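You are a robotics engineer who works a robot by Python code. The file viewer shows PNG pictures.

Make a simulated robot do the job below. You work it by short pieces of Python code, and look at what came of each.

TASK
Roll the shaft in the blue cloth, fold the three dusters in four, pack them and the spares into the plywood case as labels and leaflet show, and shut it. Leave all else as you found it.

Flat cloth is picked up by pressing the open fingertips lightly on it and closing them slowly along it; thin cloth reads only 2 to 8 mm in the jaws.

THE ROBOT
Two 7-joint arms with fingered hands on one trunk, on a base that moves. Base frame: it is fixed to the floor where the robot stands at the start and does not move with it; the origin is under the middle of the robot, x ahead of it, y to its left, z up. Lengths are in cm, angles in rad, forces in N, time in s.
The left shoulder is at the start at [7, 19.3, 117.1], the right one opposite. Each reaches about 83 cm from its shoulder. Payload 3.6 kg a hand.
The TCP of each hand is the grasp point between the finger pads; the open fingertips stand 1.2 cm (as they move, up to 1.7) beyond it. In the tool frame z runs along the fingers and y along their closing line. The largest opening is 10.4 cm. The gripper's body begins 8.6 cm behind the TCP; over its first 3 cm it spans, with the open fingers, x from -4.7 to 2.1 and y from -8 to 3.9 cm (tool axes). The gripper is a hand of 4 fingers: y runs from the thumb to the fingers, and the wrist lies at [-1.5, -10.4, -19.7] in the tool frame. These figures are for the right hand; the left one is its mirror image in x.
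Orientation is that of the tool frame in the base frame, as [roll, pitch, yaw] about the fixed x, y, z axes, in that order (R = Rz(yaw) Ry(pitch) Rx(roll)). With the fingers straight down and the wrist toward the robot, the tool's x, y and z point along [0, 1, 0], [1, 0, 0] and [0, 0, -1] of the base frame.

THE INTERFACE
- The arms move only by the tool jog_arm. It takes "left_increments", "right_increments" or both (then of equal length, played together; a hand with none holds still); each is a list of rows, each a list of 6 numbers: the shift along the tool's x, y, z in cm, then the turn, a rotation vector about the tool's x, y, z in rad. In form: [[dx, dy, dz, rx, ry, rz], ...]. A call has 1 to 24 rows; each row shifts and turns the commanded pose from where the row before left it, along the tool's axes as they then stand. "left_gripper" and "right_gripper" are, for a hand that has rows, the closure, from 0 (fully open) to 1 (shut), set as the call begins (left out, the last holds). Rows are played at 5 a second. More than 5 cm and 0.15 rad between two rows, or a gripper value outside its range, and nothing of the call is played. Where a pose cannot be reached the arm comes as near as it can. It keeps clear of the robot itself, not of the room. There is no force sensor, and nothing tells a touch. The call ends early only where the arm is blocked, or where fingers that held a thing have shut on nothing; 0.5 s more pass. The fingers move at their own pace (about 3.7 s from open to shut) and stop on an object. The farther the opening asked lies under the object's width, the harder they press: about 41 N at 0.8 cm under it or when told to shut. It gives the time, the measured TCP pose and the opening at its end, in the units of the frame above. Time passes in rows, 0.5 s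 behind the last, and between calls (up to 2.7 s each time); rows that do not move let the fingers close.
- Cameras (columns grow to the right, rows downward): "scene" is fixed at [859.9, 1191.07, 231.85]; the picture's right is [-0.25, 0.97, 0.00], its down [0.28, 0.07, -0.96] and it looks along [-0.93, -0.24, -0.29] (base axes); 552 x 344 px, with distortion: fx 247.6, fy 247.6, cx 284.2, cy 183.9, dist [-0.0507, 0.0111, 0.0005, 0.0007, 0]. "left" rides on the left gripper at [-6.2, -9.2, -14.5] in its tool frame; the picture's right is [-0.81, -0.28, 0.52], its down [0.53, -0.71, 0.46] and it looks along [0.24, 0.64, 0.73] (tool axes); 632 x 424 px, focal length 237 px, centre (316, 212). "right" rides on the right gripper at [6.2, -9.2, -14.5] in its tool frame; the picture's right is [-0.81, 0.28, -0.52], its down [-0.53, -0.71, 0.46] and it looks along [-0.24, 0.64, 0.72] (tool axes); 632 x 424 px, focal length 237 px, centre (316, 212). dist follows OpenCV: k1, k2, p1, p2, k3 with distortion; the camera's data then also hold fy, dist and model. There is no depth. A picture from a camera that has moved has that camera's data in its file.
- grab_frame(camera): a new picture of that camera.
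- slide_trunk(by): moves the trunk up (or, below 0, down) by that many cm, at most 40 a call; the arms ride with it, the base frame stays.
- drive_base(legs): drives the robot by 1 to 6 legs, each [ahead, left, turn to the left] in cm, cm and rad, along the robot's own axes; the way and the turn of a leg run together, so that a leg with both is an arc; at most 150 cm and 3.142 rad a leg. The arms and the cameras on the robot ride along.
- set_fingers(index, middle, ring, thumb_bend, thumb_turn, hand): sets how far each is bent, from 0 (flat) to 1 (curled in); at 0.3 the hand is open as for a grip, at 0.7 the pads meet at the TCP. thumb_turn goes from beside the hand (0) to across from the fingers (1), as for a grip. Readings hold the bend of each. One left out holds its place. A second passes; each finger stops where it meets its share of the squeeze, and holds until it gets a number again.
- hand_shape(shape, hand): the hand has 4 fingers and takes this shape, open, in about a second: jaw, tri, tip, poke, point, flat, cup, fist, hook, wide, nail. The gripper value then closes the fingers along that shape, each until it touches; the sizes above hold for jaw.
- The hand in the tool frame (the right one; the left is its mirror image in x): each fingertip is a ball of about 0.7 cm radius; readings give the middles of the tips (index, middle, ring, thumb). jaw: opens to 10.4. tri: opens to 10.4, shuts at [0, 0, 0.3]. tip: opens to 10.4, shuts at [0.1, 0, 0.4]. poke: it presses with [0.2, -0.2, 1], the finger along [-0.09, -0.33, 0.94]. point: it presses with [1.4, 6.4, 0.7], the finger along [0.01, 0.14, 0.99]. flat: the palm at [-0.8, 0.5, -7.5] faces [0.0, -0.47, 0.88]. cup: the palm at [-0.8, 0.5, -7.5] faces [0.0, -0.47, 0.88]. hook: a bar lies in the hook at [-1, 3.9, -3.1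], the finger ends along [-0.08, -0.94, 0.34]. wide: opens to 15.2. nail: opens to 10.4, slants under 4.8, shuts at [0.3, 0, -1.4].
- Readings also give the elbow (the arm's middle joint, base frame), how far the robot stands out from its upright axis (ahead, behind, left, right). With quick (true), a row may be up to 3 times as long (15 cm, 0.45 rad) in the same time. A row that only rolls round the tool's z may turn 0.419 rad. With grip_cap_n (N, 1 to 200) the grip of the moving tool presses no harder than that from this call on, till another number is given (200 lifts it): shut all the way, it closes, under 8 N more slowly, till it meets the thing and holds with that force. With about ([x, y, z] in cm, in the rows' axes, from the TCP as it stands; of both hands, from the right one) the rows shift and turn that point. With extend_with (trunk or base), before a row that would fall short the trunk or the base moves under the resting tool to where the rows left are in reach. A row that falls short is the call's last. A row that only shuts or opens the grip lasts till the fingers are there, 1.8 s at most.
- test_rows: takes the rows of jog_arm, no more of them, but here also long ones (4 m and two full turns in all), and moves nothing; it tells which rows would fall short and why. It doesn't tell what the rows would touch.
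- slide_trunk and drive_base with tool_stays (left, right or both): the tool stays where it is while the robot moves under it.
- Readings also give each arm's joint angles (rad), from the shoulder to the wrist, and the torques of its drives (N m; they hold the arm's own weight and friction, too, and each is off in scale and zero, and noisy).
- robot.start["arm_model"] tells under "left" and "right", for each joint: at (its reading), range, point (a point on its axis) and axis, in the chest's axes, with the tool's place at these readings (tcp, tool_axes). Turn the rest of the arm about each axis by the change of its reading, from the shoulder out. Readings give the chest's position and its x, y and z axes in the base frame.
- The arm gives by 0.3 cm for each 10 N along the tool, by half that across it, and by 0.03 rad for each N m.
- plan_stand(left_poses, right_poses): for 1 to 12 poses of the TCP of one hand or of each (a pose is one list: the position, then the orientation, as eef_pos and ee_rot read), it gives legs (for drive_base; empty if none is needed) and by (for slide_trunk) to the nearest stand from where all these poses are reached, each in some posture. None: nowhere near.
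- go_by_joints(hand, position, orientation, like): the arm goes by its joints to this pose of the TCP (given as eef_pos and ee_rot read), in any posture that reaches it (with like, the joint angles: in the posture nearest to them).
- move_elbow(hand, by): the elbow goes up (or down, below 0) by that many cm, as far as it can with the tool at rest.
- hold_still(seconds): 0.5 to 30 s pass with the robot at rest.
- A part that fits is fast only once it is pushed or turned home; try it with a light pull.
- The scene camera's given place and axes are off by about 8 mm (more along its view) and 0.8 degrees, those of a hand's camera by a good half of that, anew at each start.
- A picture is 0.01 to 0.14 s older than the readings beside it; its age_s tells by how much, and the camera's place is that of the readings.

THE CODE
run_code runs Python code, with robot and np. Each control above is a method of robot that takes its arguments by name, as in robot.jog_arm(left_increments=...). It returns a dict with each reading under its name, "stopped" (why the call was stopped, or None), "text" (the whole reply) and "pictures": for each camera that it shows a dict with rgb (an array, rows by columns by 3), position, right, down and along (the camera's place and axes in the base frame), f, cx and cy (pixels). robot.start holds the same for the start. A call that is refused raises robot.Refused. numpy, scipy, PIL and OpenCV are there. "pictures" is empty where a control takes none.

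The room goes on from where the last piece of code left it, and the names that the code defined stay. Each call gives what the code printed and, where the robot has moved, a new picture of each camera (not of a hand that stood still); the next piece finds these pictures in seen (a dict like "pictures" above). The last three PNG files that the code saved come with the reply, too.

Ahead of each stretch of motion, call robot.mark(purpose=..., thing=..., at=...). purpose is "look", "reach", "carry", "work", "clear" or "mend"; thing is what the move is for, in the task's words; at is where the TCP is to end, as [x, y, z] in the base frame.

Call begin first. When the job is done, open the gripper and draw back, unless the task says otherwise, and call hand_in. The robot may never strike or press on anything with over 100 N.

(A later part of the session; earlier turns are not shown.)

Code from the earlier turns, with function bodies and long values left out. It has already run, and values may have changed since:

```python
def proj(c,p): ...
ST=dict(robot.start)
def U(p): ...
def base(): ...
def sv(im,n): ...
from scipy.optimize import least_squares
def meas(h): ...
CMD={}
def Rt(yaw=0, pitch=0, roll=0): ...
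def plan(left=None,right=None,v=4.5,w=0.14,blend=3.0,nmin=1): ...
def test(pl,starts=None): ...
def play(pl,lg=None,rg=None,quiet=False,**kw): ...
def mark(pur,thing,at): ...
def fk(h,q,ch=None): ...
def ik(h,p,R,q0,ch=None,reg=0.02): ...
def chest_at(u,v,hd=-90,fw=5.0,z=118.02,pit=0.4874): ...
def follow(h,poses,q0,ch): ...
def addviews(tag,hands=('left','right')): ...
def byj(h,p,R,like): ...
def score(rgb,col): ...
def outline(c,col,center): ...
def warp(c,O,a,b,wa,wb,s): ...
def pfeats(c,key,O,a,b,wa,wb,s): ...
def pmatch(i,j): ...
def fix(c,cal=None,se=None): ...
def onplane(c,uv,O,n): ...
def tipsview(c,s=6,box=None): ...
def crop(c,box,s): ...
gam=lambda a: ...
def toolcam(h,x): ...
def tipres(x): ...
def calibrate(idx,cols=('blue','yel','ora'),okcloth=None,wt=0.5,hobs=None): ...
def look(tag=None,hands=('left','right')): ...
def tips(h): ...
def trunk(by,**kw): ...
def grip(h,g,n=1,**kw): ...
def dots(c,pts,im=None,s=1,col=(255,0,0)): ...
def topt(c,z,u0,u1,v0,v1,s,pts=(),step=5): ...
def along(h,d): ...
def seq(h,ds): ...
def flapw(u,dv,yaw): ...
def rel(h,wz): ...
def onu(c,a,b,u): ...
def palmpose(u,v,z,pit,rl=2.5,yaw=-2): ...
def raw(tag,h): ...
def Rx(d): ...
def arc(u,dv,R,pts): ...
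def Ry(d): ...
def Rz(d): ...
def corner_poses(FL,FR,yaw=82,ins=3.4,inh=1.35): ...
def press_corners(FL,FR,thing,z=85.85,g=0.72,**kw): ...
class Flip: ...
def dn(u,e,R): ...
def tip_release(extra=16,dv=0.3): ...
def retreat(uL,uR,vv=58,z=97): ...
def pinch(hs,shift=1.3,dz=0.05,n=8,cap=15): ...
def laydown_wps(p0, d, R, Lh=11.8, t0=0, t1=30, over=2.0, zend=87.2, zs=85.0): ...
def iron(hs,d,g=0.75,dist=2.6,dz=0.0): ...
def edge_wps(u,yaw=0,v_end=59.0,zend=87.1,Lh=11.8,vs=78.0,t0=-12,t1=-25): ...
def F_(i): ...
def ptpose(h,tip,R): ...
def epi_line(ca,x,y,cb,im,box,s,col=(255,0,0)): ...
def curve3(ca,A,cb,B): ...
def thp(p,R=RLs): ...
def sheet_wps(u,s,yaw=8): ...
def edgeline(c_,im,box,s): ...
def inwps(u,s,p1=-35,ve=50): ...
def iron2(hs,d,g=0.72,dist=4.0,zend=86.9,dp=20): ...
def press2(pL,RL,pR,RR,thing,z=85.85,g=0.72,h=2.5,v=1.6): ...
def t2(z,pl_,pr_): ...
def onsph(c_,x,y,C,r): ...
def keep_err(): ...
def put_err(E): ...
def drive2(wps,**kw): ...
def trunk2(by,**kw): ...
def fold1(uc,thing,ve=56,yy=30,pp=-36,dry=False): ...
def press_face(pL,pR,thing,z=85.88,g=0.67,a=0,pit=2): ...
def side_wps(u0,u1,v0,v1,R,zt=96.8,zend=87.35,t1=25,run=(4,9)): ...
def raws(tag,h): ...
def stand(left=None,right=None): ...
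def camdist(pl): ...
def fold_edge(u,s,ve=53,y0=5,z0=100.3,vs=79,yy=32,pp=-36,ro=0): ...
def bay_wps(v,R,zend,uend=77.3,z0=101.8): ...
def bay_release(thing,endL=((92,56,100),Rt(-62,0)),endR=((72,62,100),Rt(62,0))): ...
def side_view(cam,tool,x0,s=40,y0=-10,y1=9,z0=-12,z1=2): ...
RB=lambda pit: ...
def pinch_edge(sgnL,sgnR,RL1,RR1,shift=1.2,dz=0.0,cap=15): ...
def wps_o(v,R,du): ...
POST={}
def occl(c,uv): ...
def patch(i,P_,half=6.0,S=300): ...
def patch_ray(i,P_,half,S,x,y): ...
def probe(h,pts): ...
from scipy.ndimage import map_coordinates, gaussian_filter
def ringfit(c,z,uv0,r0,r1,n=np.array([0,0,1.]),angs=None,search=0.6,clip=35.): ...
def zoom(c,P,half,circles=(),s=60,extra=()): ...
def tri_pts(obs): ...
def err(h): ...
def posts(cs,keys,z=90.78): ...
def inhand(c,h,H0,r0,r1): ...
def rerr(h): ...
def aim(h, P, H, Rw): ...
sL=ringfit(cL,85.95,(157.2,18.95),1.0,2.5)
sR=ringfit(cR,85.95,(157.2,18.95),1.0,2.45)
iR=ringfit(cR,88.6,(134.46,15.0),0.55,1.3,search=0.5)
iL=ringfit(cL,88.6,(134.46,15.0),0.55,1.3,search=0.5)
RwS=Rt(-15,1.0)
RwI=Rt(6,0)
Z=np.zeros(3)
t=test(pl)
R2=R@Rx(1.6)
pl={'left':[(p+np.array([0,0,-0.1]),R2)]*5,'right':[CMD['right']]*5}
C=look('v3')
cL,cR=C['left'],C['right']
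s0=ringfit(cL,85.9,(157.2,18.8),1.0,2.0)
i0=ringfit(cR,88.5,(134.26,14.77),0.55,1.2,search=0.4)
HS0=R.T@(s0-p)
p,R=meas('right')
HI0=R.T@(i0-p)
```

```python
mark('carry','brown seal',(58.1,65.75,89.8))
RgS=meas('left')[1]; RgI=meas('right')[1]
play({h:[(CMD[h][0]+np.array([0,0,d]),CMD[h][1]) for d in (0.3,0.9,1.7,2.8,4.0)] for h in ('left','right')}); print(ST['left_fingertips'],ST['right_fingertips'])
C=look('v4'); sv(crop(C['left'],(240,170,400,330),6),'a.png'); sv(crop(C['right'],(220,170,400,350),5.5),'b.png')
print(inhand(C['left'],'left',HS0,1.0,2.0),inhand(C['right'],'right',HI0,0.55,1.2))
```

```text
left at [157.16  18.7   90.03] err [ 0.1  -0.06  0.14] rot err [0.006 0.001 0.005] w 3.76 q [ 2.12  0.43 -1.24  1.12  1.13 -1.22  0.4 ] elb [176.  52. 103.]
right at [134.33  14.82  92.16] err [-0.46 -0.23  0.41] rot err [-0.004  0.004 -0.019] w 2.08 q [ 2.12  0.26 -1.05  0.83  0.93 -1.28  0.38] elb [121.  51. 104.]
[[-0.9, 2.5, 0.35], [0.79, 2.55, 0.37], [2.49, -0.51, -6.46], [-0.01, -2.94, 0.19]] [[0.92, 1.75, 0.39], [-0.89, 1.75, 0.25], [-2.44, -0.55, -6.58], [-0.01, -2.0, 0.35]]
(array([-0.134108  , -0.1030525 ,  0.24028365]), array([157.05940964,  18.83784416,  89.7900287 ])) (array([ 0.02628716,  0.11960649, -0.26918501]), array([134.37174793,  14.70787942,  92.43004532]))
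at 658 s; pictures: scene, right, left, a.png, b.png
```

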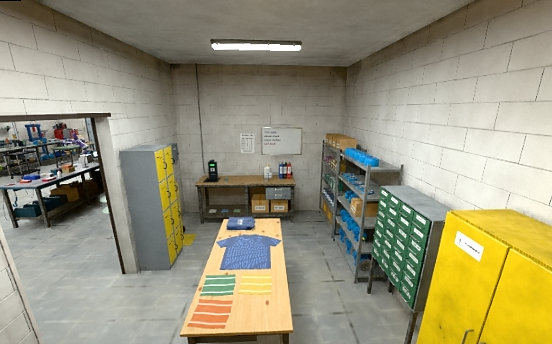

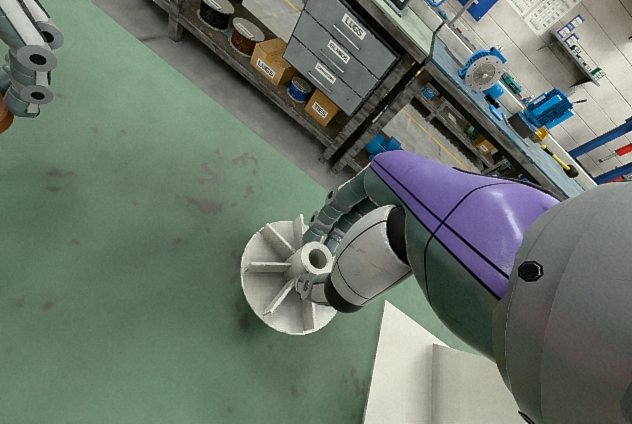

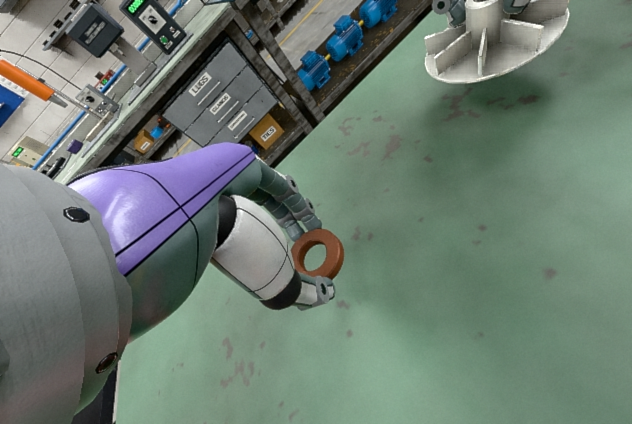

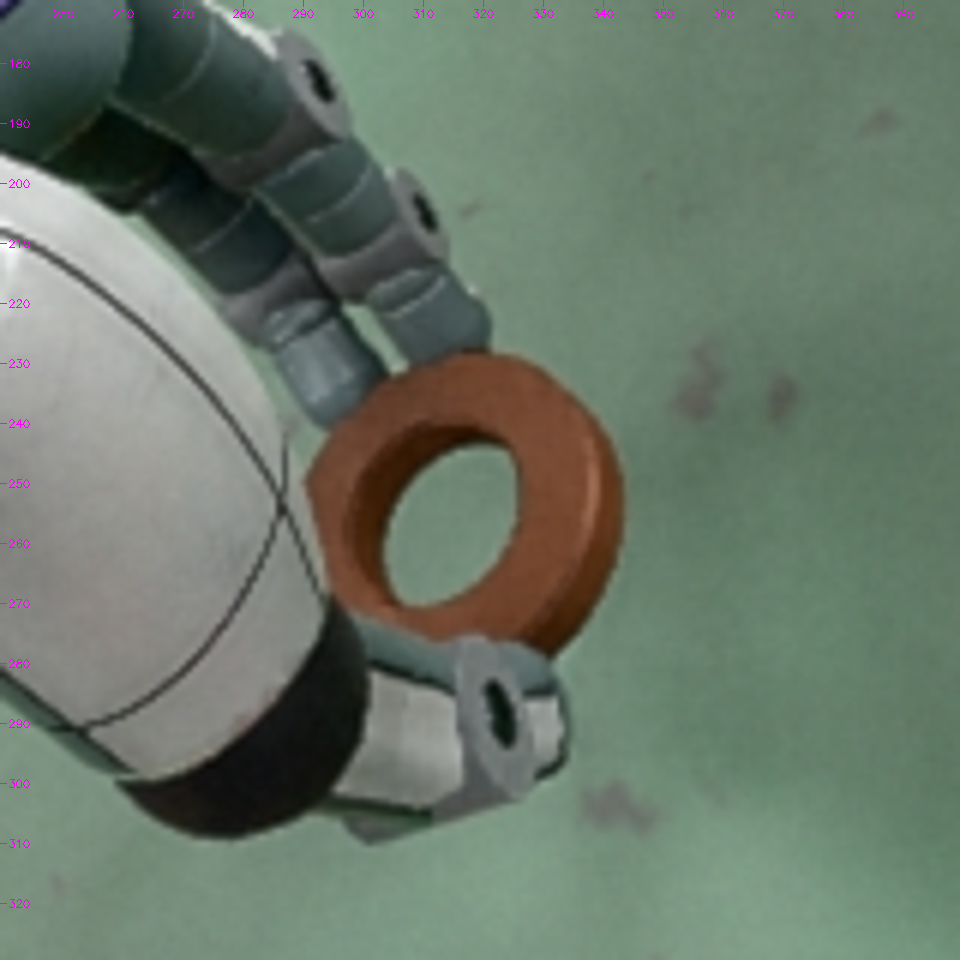

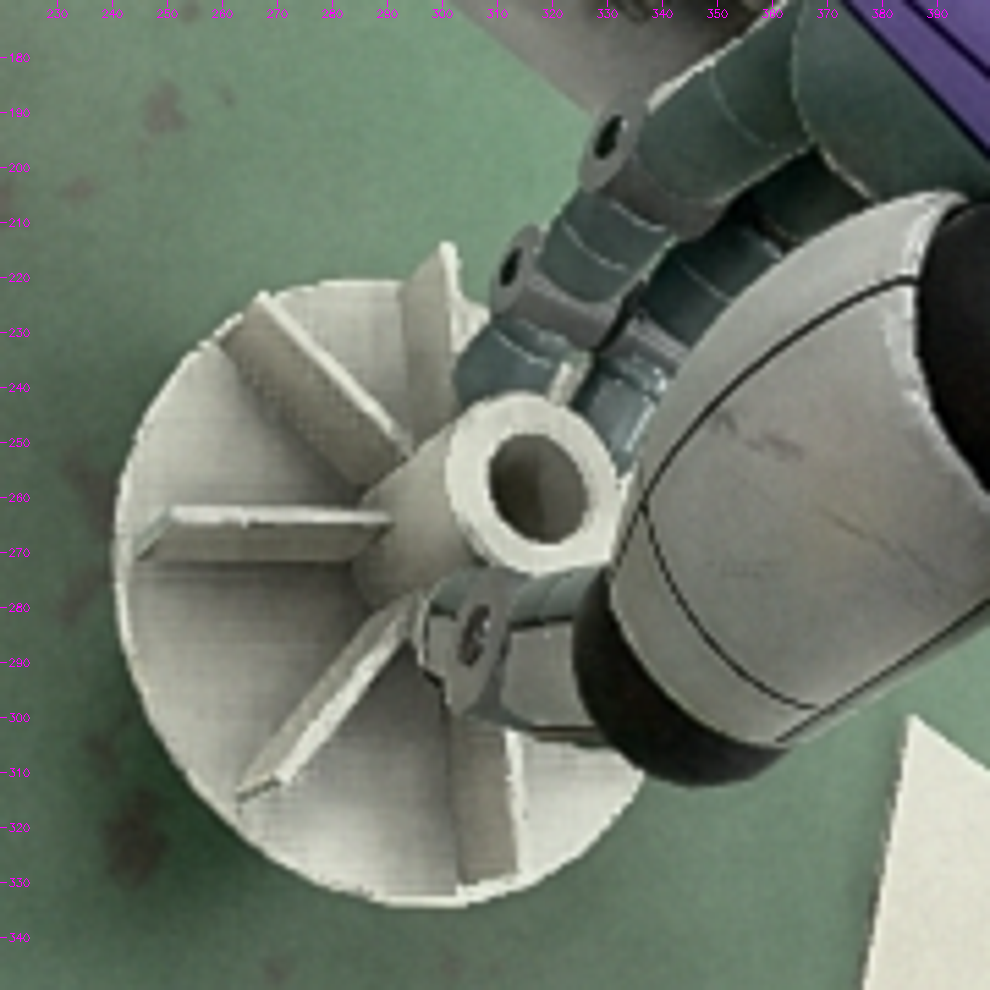

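```python
RwS=Rz(-45)@RgS; RwI=Rz(34)@RgI
pl=plan(left=[((157,24,97),Rz(-8)@RgS),((152,47,104),Rz(-40)@RgS)],right=[((134.3,22,99.5),Rz(4)@RgI),((133,35,103),Rz(18)@RgI),((128,47,104),RwI)],v=3.8); t=test(pl); print(t[:80],camdist(pl))
if t.startswith('every'):
    play(pl); e=U(ST['right_elbow']); print(e)
    if e[2]>102:
        drive2([(60,103.5,-90)])
        trunk2(20,tool_stays='both')
    C=look('v5'); sv(C['left']['rgb'],'a.png'); sv(C['right']['rgb'],'b.png')
```

```text
every row is in reach
left fingertips at the last pose, as now bent (base frame) 14.86886201225203
left at [151.93  46.82 104.32] err [-0.07 -0.18  0.32] rot err [0.007 0.002 0.007] w 3.7 q [ 2.28  0.74 -0.97  2.04  1.7  -1.53  0.41] elb [185.  57. 108.]
right at [128.12  46.9  104.32] err [ 0.12 -0.1   0.32] rot err [-0.007  0.006 -0.019] w 2.08 q [ 2.03  1.01 -0.62  2.13  1.66 -1.71  0.41] elb [102.  64. 104.]
[101.6350526  63.5744924 104.       ]
base [ 60.5 103.7 -89.7]
left at [ 66.13  59.59 104.32] err [-0.07 -0.18  0.32] rot err [0.007 0.002 0.007] w 3.99 q [ 2.28  0.74 -0.97  2.04  1.7  -1.53  0.41] elb [ 99.  70. 108.]
right at [ 42.32  59.68 104.37] err [ 0.12 -0.1   0.32] rot err [-0.007  0.006 -0.019] w 2.08 q [ 2.04  1.   -0.62  2.12  1.66 -1.72  0.41] elb [ 16.  76. 104.]
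trunk [-47.3, 6.3] [ 60.5 100.8 125.3]
left at [ 66.09  59.56 104.21] err [-0.07 -0.18  0.32] rot err [0.007 0.002 0.007] w 3.79 q [ 1.67  0.84 -1.29  2.1   1.3  -1.12  0.29] elb [101.  77. 120.]
right at [ 42.28  59.65 104.25] err [ 0.12 -0.1   0.32] rot err [-0.007  0.006 -0.019] w 2.08 q [ 1.32  1.16 -0.89  2.2   1.27 -1.17  0.28] elb [ 13.  86. 118.]
at 672 s; pictures: scene, right, left, a.png, b.png
```

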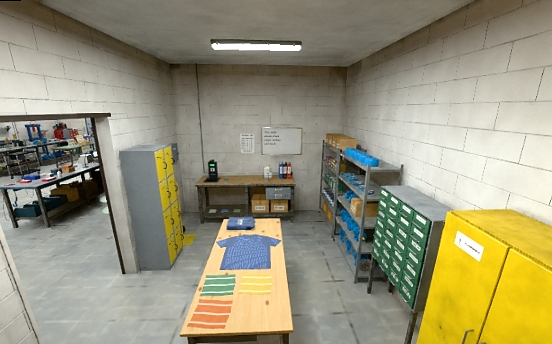

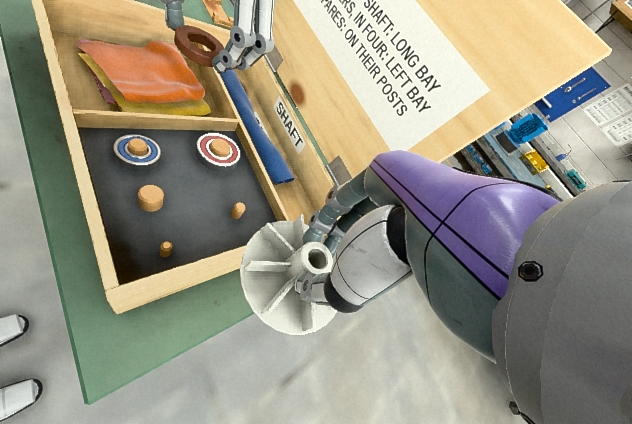

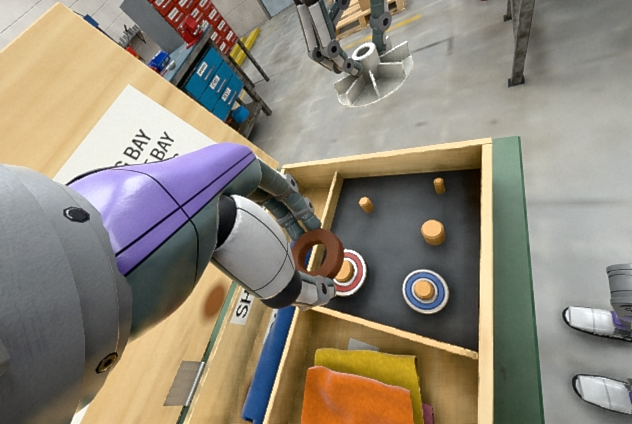

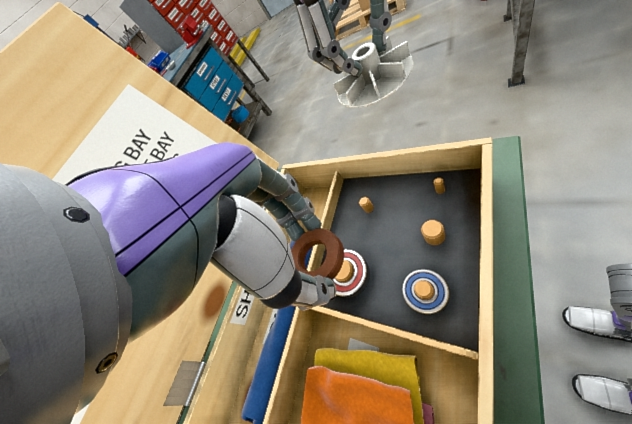

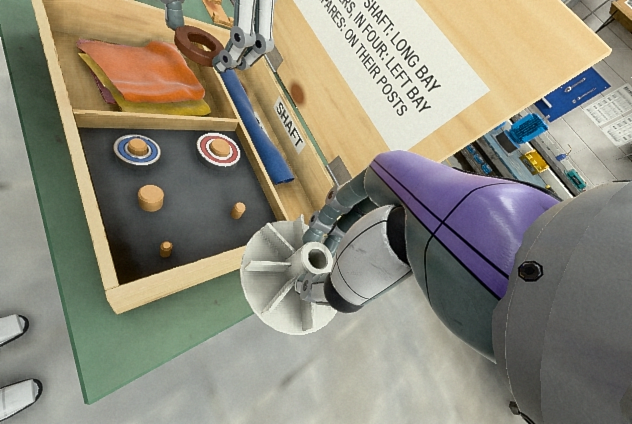

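```python
cL,cR=C['left'],C['right']
POST['FR']=np.array([51.55,66.1,90.74])
o5,im=posts((cL,cR),['FM','RR','FR'],z=90.72); sv(im,'c.png')
p,R=cL['tool']; q=p+R@HS0
FMt=tri_pts([(cL,o5['FM'][0]),(cR,o5['FM'][1])])[0]
pl=plan(left=[aim('left',(FMt[0]+0.3,FMt[1]-0.3,96),HS0,RwS),aim('left',(FMt[0],FMt[1],92.25),HS0,RwS)],v=2.4,blend=1.5); t=test(pl); print(t[:80])
if t.startswith('every'):
    play(pl); C=look('v6'); cL,cR=C['left'],C['right']
    p,R=cL['tool']; q=p+R@HS0; print(q)
    sv(np.hstack([zoom(cL,q,3.2,(1.25,2.35),70),zoom(cR,q,3.2,(1.25,2.35),70)]),'a.png'); sv(crop(cR,(100,140,210,240),9),'b.png')
```

```text
FM [[57.91, 65.7, 90.72], [57.99, 65.65, 90.72]] (array([57.94, 65.69, 90.8 ]), [0.02, 0.02])
RR [[53.85, 56.54, 90.72], [54.03, 56.46, 90.72]] (array([53.95, 56.58, 90.9 ]), [0.03, 0.03])
FR [[51.36, 66.08, 90.72], [51.53, 66.03, 90.72]] (array([51.47, 66.08, 90.89]), [0.02, 0.02])
every row is in reach
left fingertips at the last pose, as now bent (base frame)
left at [57.88 65.71 92.6 ] err [-0.12 -0.13  0.43] rot err [0.005 0.    0.009] w 3.79 q [ 1.43  0.64 -1.48  2.14  0.84 -1.03  0.5 ] elb [ 96.  75. 112.]
[57.89482496 65.74006984 92.35994329]
at 674 s; pictures: scene, left, c.png, a.png, b.png
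```

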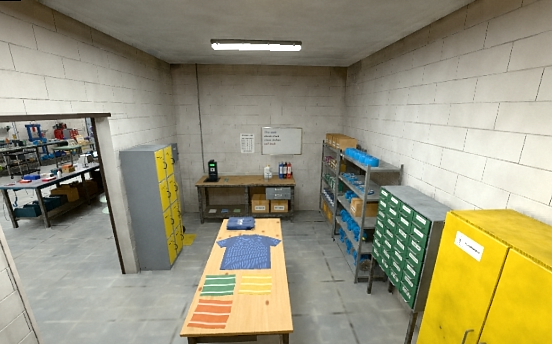

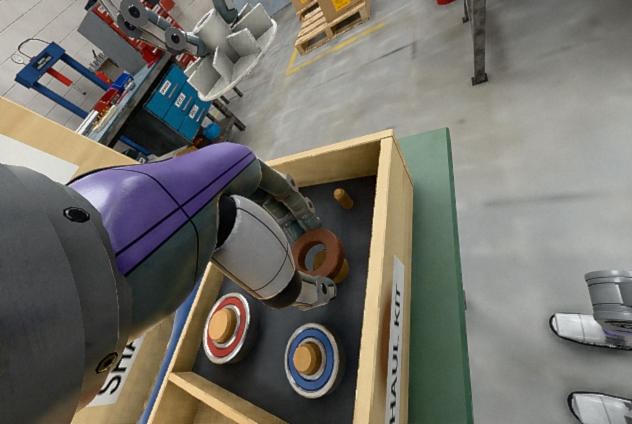

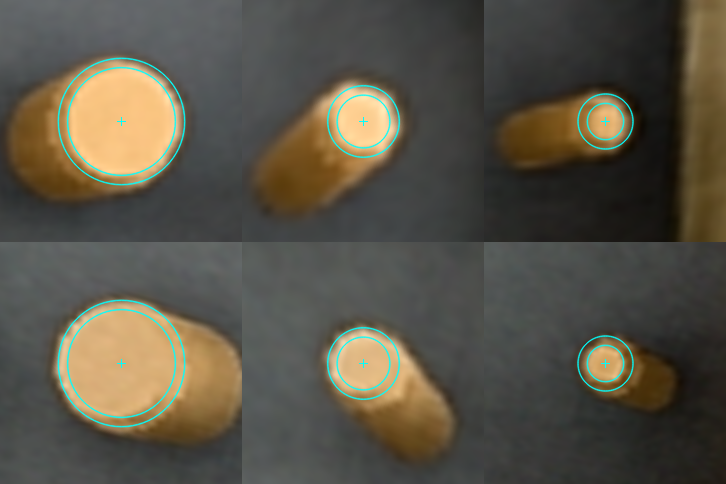

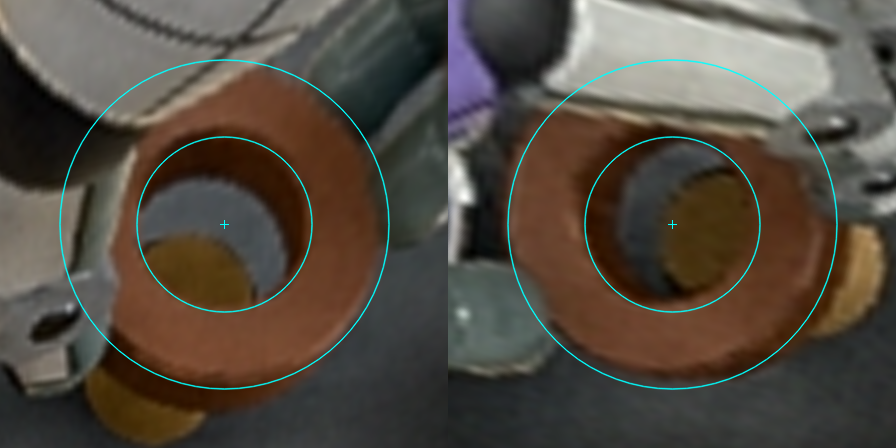

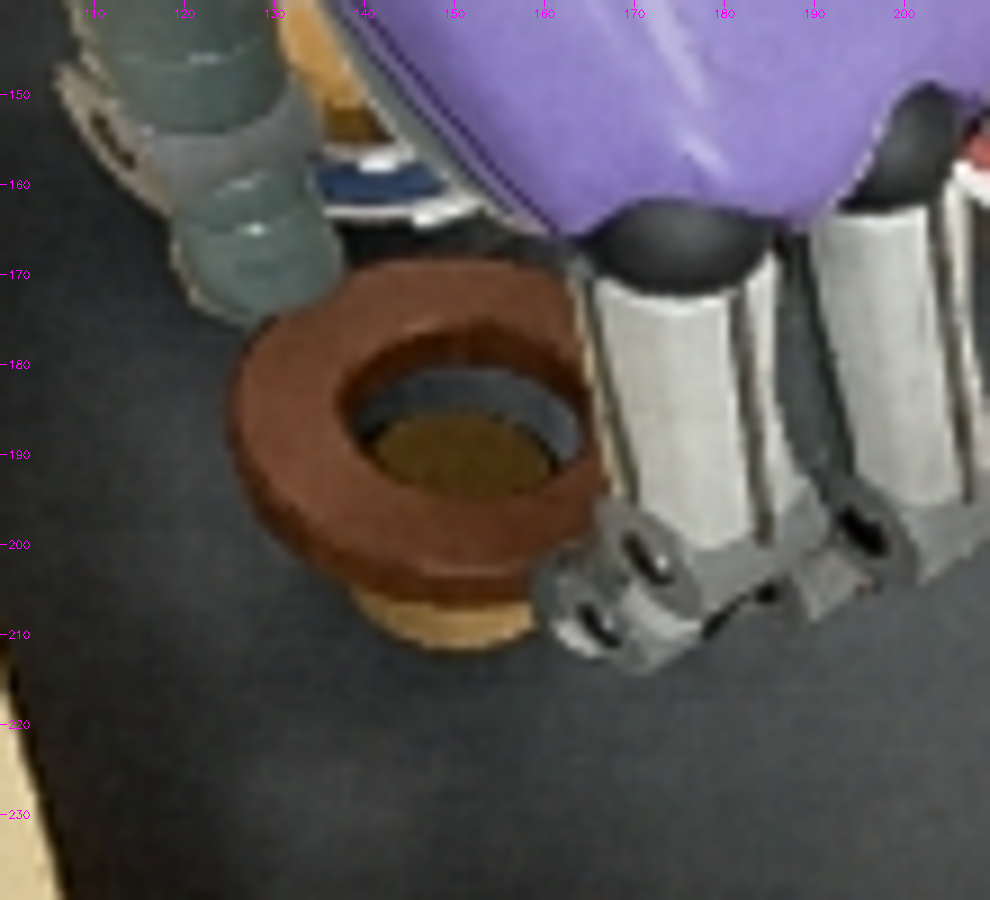

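```python
p,R=CMD['left']; p=p+np.array([-0.08,0.1,0])
play({'left':[(p+np.array([0,0,-d]),R) for d in (0.15,0.45,0.8,1.15,1.55,2.0,2.45,2.8)]}); print(ST['left_fingertips'])
C=look('v7'); cL,cR=C['left'],C['right']
sv(crop(cL,(250,190,400,340),6),'a.png'); sv(crop(cR,(100,140,210,240),9),'b.png')
```

```text
left at [57.84 65.79 89.85] err [-0.07 -0.15  0.48] rot err [0.005 0.    0.011] w 3.93 q [ 1.38  0.63 -1.5   2.1   0.78 -0.99  0.49] elb [ 96.  76. 111.]
[[-0.99, 2.52, 0.39], [0.94, 2.61, 0.45], [2.49, -0.42, -6.61], [-0.13, -2.97, 0.36]]
at 676 s; pictures: scene, left, a.png, b.png
```

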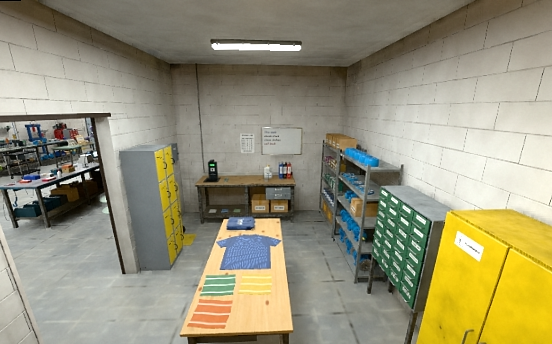

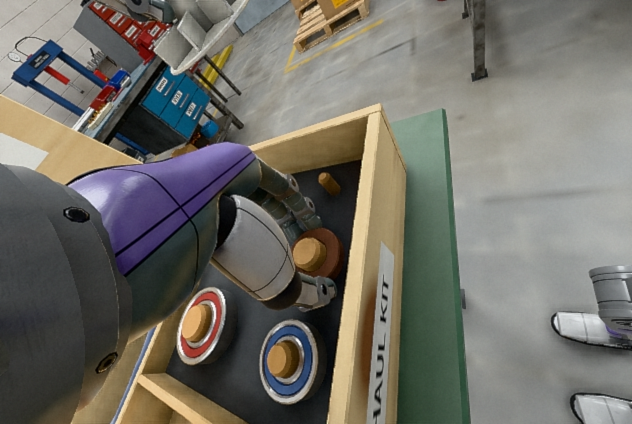

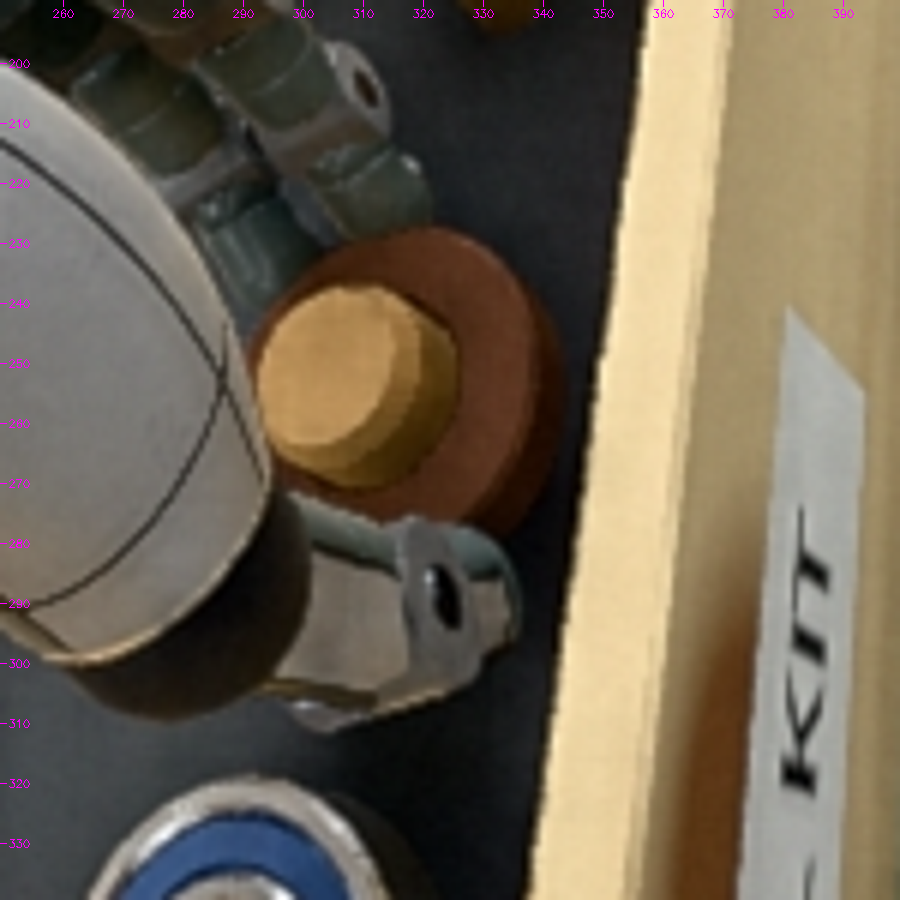

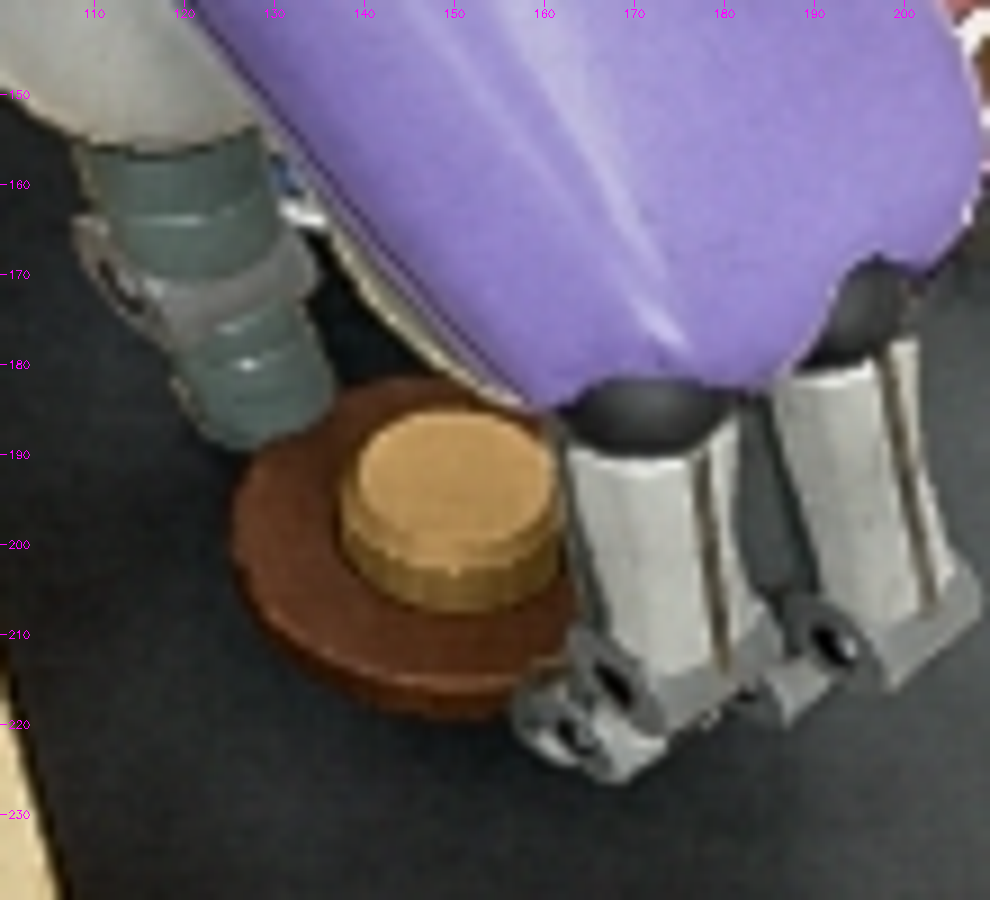

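```python
mark('clear','brown seal',(75,59,98))
p,R=CMD['left']
play({'left':[(p+np.array([0,0,-d]),R) for d in (0.1,0.18,0.18,0.18)]},lg=0.52); print(ST['left_fingertips'])
if ST['left_width']>4.6:
    p,R=CMD['left']
    play({'left':[(p+np.array([0,0,d]),R) for d in (0.4,1.4,3.0,5.0)]},quiet=True)
    mark('carry','impeller',(53.95,56.57,91.9))
    pl=plan(left=[((65,63,98),None),((75,59,97.5),Rt(-58,0))],right=[((47,58,103),RwI),aim('right',(53.95,56.57,99.0),HI0,RwI)],v=3.0); t=test(pl); print(t[:80],camdist(pl))
    if t.startswith('every'):
        play(pl); C=look('v8'); cL,cR=C['left'],C['right']; sv(cL['rgb'],'a.png'); sv(cR['rgb'],'b.png')
        o8,im=posts((cL,cR),['RR','FR'],z=90.76); sv(im,'c.png')
```

```text
left at [57.84 65.79 89.63] err [-0.07 -0.15  0.44] rot err [0.005 0.    0.011] w 4.95 q [ 1.37  0.63 -1.5   2.09  0.78 -0.99  0.48] elb [ 96.  76. 111.]
[[-0.99, 3.18, 0.38], [0.92, 3.18, 0.35], [2.54, -0.6, -5.73], [-0.05, -3.41, 0.3]]
every row is in reach
left fingertips at the last pose, as now bent (base frame) 24.197007613942898
left at [75.04 58.86 97.98] err [ 0.04 -0.14  0.48] rot err [0.002 0.001 0.011] w 4.9 q [ 1.52  1.08 -1.32  2.02  1.42 -0.92 -0.1 ] elb [106.  83. 119.]
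right at [53.76 56.31 98.67] err [-0.01 -0.38  0.38] rot err [-0.009  0.005 -0.021] w 2.02 q [ 1.31  0.76 -1.04  2.04  0.94 -1.23  0.44] elb [ 22.  78. 112.]
RR [[54.0, 56.65, 90.76], [54.12, 57.06, 90.76]] (array([54.14, 56.89, 90.83]), [0.18, 0.18])
FR [[50.88, 67.13, 90.76], [51.48, 66.1, 90.76]] (array([51.48, 66.65, 91.22]), [0.52, 0.52])
at 681 s; pictures: scene, right, left, a.png, b.png, c.png
```

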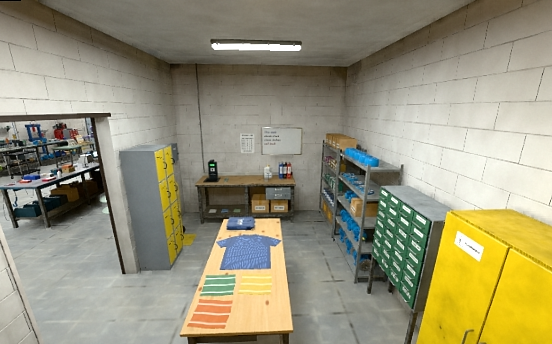

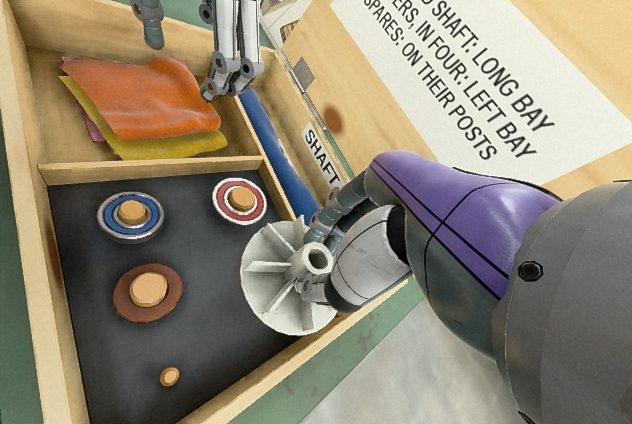

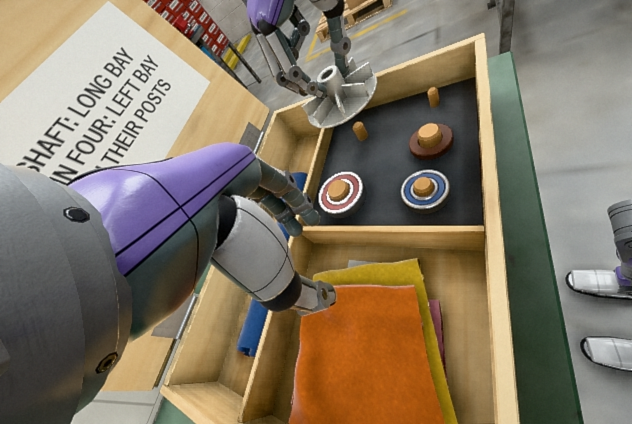

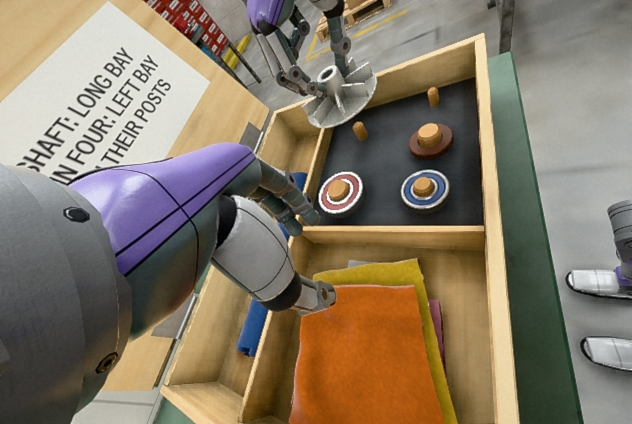

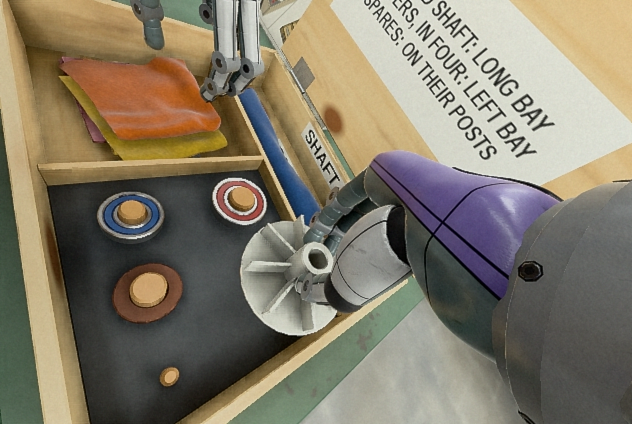

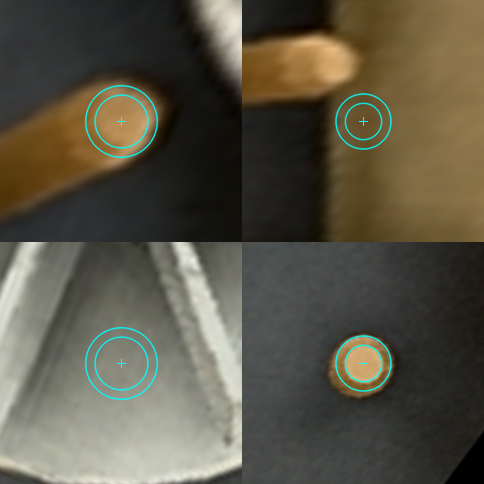

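```python
def discfit(c,z,uv0,r=4.72):
    img=gaussian_filter(np.asarray(c['rgb']).astype(float).mean(-1),0.6)
    th=np.radians(np.arange(0,360,4)); rs=np.arange(r-0.55,r+0.55,0.02); E=[]
    for a in th:
        P=np.stack([uv0[0]+rs*np.cos(a),uv0[1]+rs*np.sin(a),np.full_like(rs,z)],1); uv=proj(c,P)
        s=map_coordinates(img,[uv[:,1],uv[:,0]],order=1,mode='nearest'); g=-np.gradient(gaussian_filter(s,2))
        k=np.argmax(g)
        if 3<k<len(rs)-4 and s[:k].max()-s[k:].min()>35 and s[max(0,k-8)]>130: E.append(P[k,:2])
    E=np.array(E); s=least_squares(lambda x:np.linalg.norm(E-x[:2],axis=1)-x[2],[*uv0,r],loss='cauchy',f_scale=0.04)
    return np.array([*s.x[:2],z]),s.x[2],len(E),E
c3=raws('v3','right'); d3,r3,n3,_=discfit(c3,85.2,(134.3,14.8)); print('bench',d3,r3,n3,i0)
H,f=inhand(cR,'right',HI0,0.55,1.2); fl=ringfit(cL,f[2],f[:2],0.55,1.3,search=0.4); print('hub',H,f,fl,tri_pts([(cL,fl),(cR,f)]))
dR,rr,n,ER=discfit(cR,f[2]-3.3,f[:2]); dL,rl,nl,EL=discfit(cL,f[2]-3.3,f[:2]); print('disc',dR,rr,n,dL,rl,nl,tri_pts([(cL,dL),(cR,dR)]))
sv(np.hstack([zoom(cR,dR,6,(rr,),45,[(np.r_[e,0],0.03) for e in ER]),zoom(cL,dL,6,(rl,),45,[(np.r_[e,0],0.03) for e in EL])]),'a.png')
sv(np.hstack([zoom(cR,f,2.5,(0.75,1.4),70),zoom(cL,fl,2.5,(0.75,1.4),70)]),'b.png')
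```

```text
bench [134.31230628  14.76107974  85.2       ] 4.790144106161002 65 [134.31638161  14.78024799  88.5       ]
hub [ 0.02663527  0.11741059 -0.26910757] [53.85651617 56.24229028 98.94021088] [53.84284287 56.18176605 98.94021088] (array([53.86, 56.21, 98.94]), [0.02, 0.02])
disc [53.84704689 56.23171808 95.64021088] 4.797225946563054 66 [54.14594656 56.30678633 95.64021088] 4.717545478993526 45 (array([53.86, 56.14, 95.46]), [0.02, 0.02])
at 681 s; pictures: a.png, b.png
```

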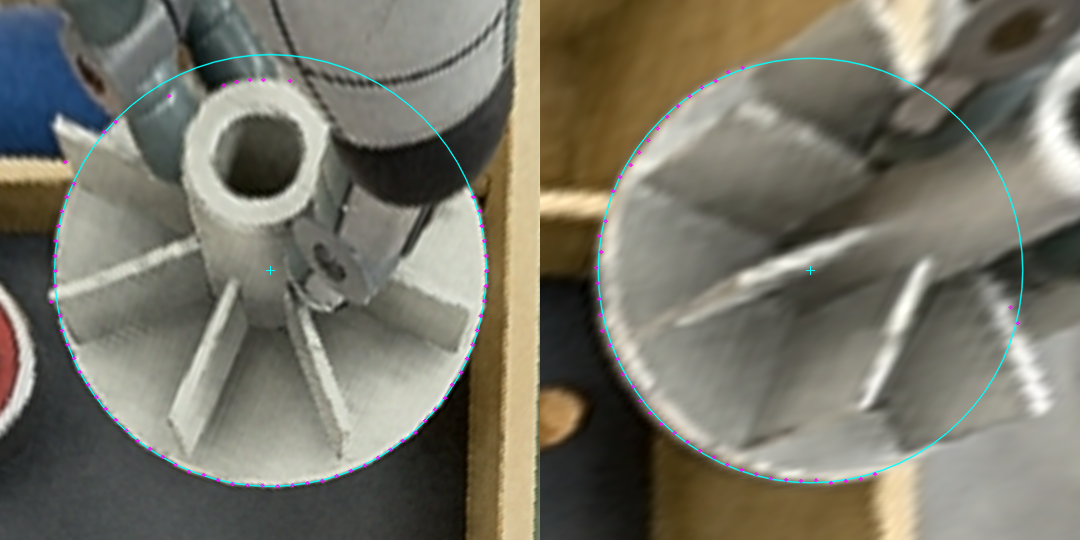

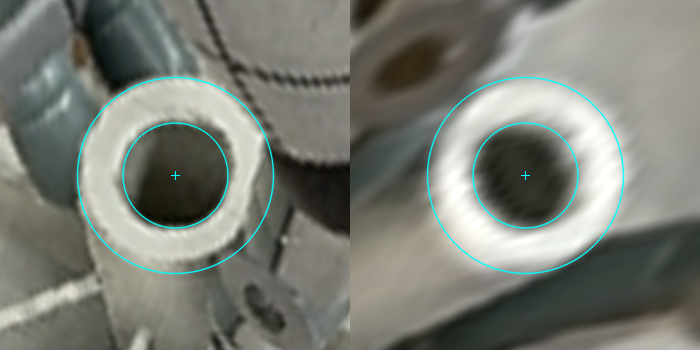

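```python
HI=H
pl=plan(right=[aim('right',(53.97,56.61,96.3),HI,RwI),aim('right',(53.97,56.61,94.7),HI,RwI)],v=1.4,blend=0.8); play(pl)
C=look('v9'); cL,cR=C['left'],C['right']
H,f=inhand(cR,'right',HI,0.55,1.2); fl=ringfit(cL,f[2],f[:2],0.55,1.3,search=0.4); print('hub',H,f,fl,tri_pts([(cL,fl),(cR,f)]))
print('FR',ringfit(cR,90.76,(51.48,66.1),0.1,0.52,search=0.2,clip=20.),'red',ringfit(cR,90.0,(64.2,55.3),1.8,3.0,search=0.3), 'red before',ringfit(raws('v8','right'),90.0,(64.2,55.3),1.8,3.0,search=0.3))
sv(cR['rgb'],'a.png')
```

```text
right at [53.83 56.64 94.4 ] err [-0.05 -0.42  0.35] rot err [-0.009  0.01  -0.021] w 2.06 q [ 1.23  0.75 -1.08  2.01  0.86 -1.16  0.43] elb [ 22.  79. 110.]
hub [-0.03996146  0.11835005 -0.26897101] [53.87773835 56.52408851 94.66947384] [53.84580862 56.56796317 94.66947384] (array([53.88, 56.57, 94.7 ]), [0.02, 0.02])
FR [51.47938217 66.05670986 90.76      ] red [64.23094269 55.29206402 90.        ] red before [64.24624883 55.32496712 90.        ]
at 682 s; pictures: scene, right, a.png
```

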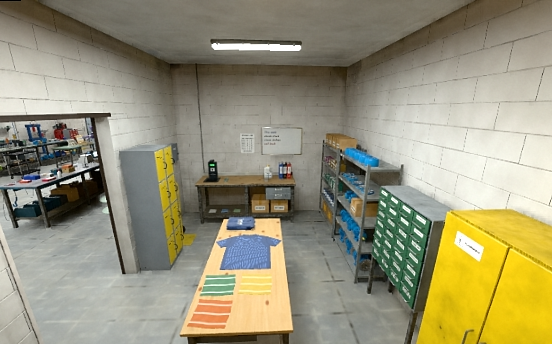

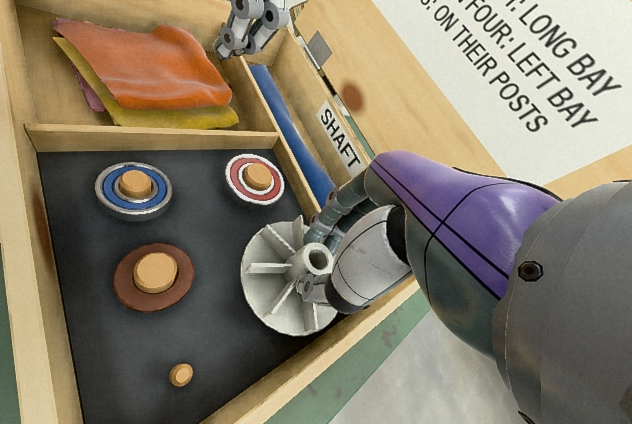

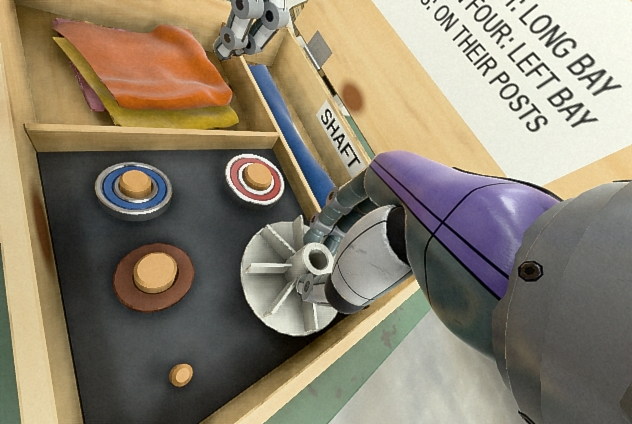

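```python
p,R=CMD['right']; p=p+np.array([0.11,0.06,0])
play({'right':[(p+np.array([0,0,-d]),R) for d in (0.1,0.3,0.55,0.8,1.1,1.45,1.85,2.25,2.55)]}); print(ST['right_fingertips'])
C=look('v10'); cL,cR=C['left'],C['right']
H,f=inhand(cR,'right',HI,0.55,1.2); fl=ringfit(cL,f[2],f[:2],0.55,1.3,search=0.4); print('hub',H,f,fl,tri_pts([(cL,fl),(cR,f)]))
sv(crop(cR,(220,170,400,350),5.5),'a.png'); sv(crop(cL,(290,50,420,180),7),'b.png')
```

```text
right at [53.98 56.7  91.83] err [-0.01 -0.41  0.33] rot err [-0.009  0.01  -0.021] w 2.06 q [ 1.18  0.74 -1.1   1.98  0.81 -1.11  0.42] elb [ 22.  80. 109.]
[[0.86, 1.75, 0.45], [-0.9, 1.58, 0.32], [-2.47, -0.45, -6.52], [0.0, -1.86, 0.32]]
hub [-0.02011852  0.13046676 -0.26896716] [54.05001496 56.5924142  92.09947384] [53.9734285  56.62591208 92.09947384] (array([54.05, 56.66, 92.17]), [0.01, 0.01])
at 684 s; pictures: scene, right, a.png, b.png
```

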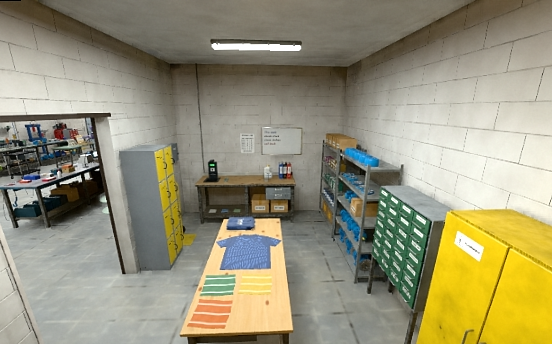

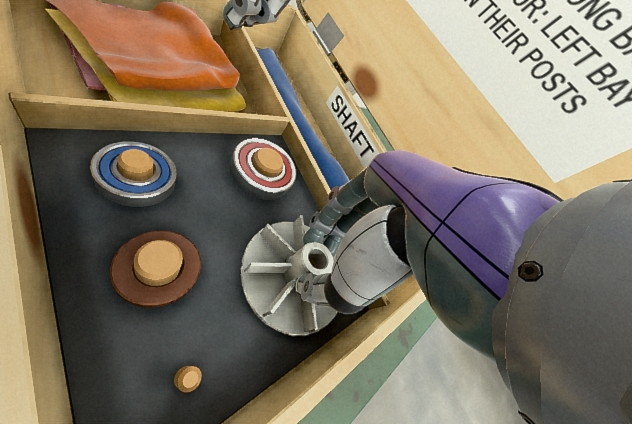

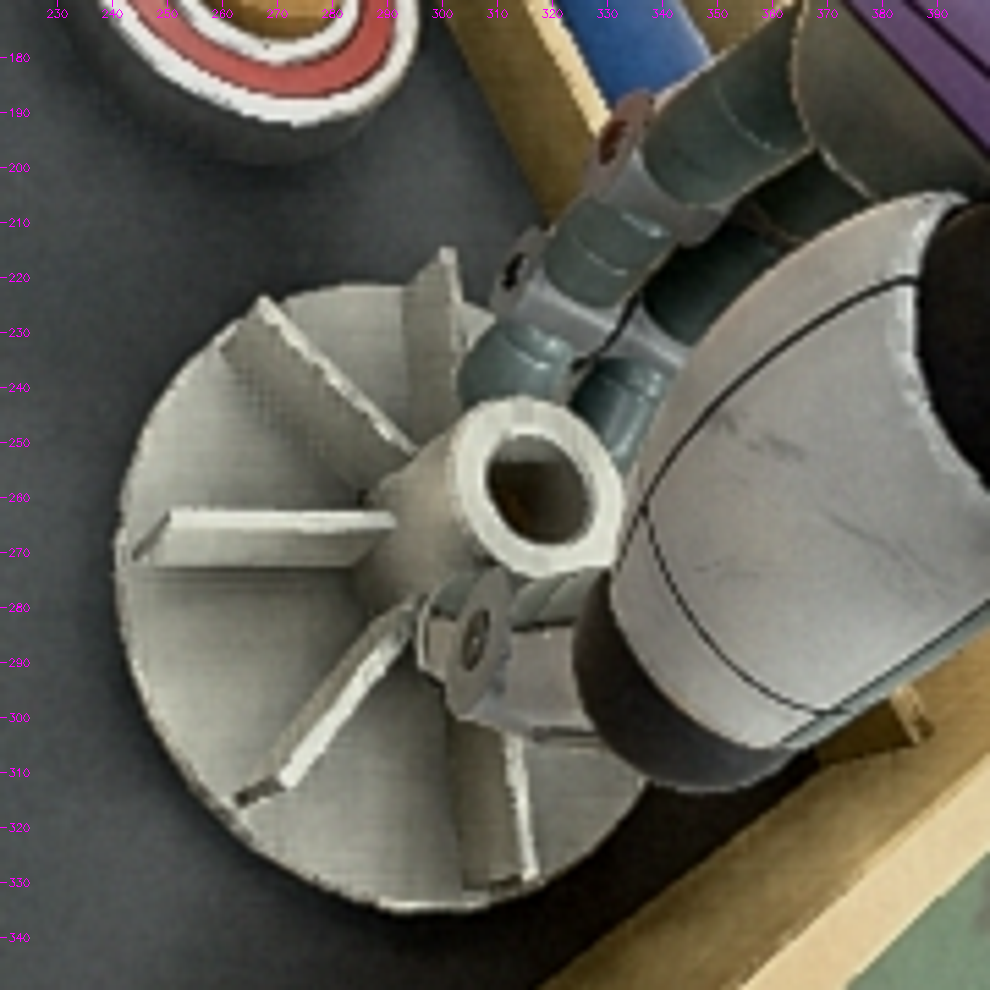

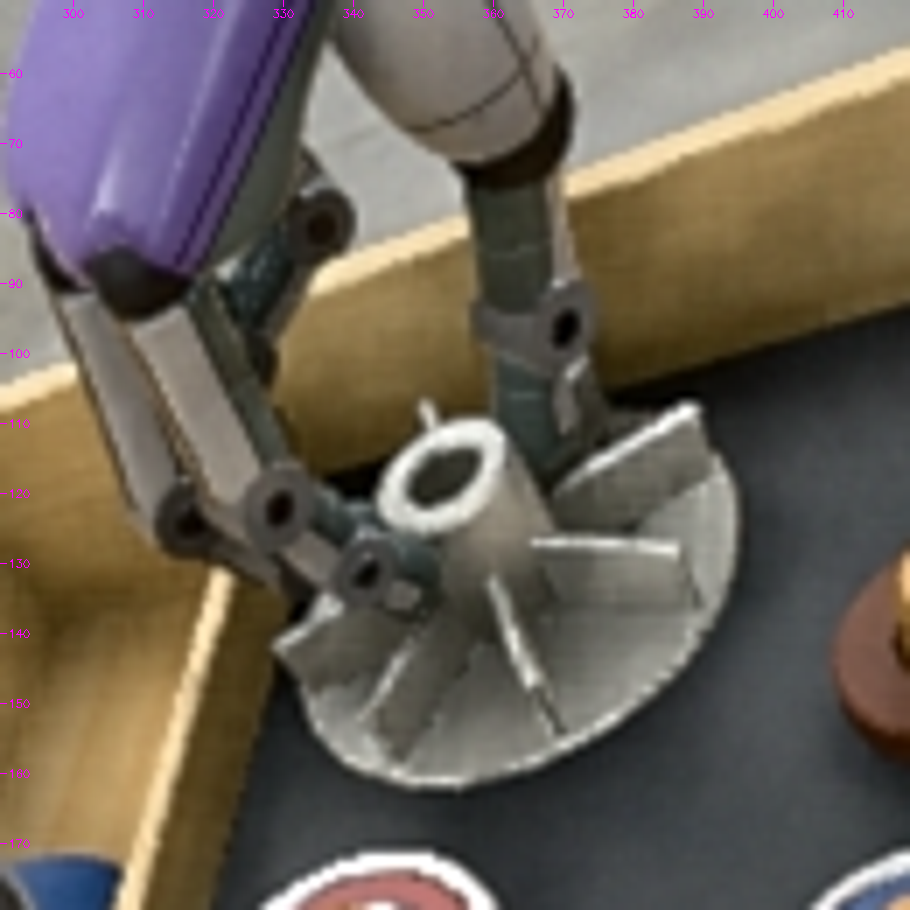

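```python
mark('clear','impeller',(44,60,102))
p,R=CMD['right']
play({'right':[(p+np.array([0,0,-d]),R) for d in (0.08,0.14,0.14,0.14)]},rg=0.67); print(ST['right_fingertips'])
if ST['right_width']>3.0:
    p,R=CMD['right']
    pl=plan(right=[(p+np.array([0,0,5.5]),R),((45,61,101),Rt(45,0))],left=[((78,57,100),Rt(-35,0))],v=2.8,blend=2.0); t=test(pl); print(t[:80],camdist(pl)); print([a[0].round(1).tolist() for a in pl['right']][:4])
    play(pl)
    C=look('v11'); sv(C['right']['rgb'],'a.png')
    bu,bv,_=base()
    for du,d in ((25,65),(20,66),(15,66),(15,68),(20,68)):
        print(du,d,probe('left',[((bu+du,bv-d,93),Rt(5,0)),((bu+du,bv-d,87.6),Rt(5,0))])[:140])
    for du in (-10,-4):
        q,e=ik('left',np.array([bu+du,66.1,91.2]),Rt(-15,0),ST['left_joint angles']); print(du,q.round(2),round(e,2),fk('left',q)[2][3].round(1))
```

```text
right at [53.99 56.7  91.73] err [-0.   -0.42  0.37] rot err [-0.009  0.01  -0.021] w 3.29 q [ 1.18  0.74 -1.1   1.98  0.8  -1.1   0.42] elb [ 22.  80. 109.]
[[0.91, 2.42, 0.4], [-0.88, 2.37, 0.37], [-2.49, -0.71, -5.47], [0.04, -2.49, 0.32]]
every row is in reach
left fingertips at the last pose, as now bent (base frame) 26.924947465871462
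[[54.0, 57.1, 92.7], [54.0, 57.1, 95.3], [52.7, 57.7, 97.4], [50.5, 58.6, 98.5]]
left at [ 77.96  56.91 100.42] err [-0.04 -0.09  0.42] rot err [0.004 0.006 0.008] w 4.9 q [ 1.57  1.13 -1.31  2.09  1.18 -0.98  0.41] elb [107.  84. 120.]
right at [ 45.16  60.83 101.38] err [ 0.16 -0.17  0.38] rot err [-0.012  0.003 -0.017] w 3.29 q [ 1.26  1.1  -0.94  2.22  1.19 -1.13  0.26] elb [ 14.  85. 116.]
25 65 every row is in reach
20 66 every row is in reach
15 66 every row is in reach
15 68 every row is in reach
20 68 every row is in reach
-10 [ 1.3   0.2  -1.5   2.02  0.35 -1.67  1.38] 0.0 [ 83.1  73.4 107. ]
-4 [ 1.27  0.4  -1.46  2.17  0.34 -1.64  1.33] 0.0 [ 89.2  75.  106.9]
at 688 s; pictures: scene, right, left, a.png
```

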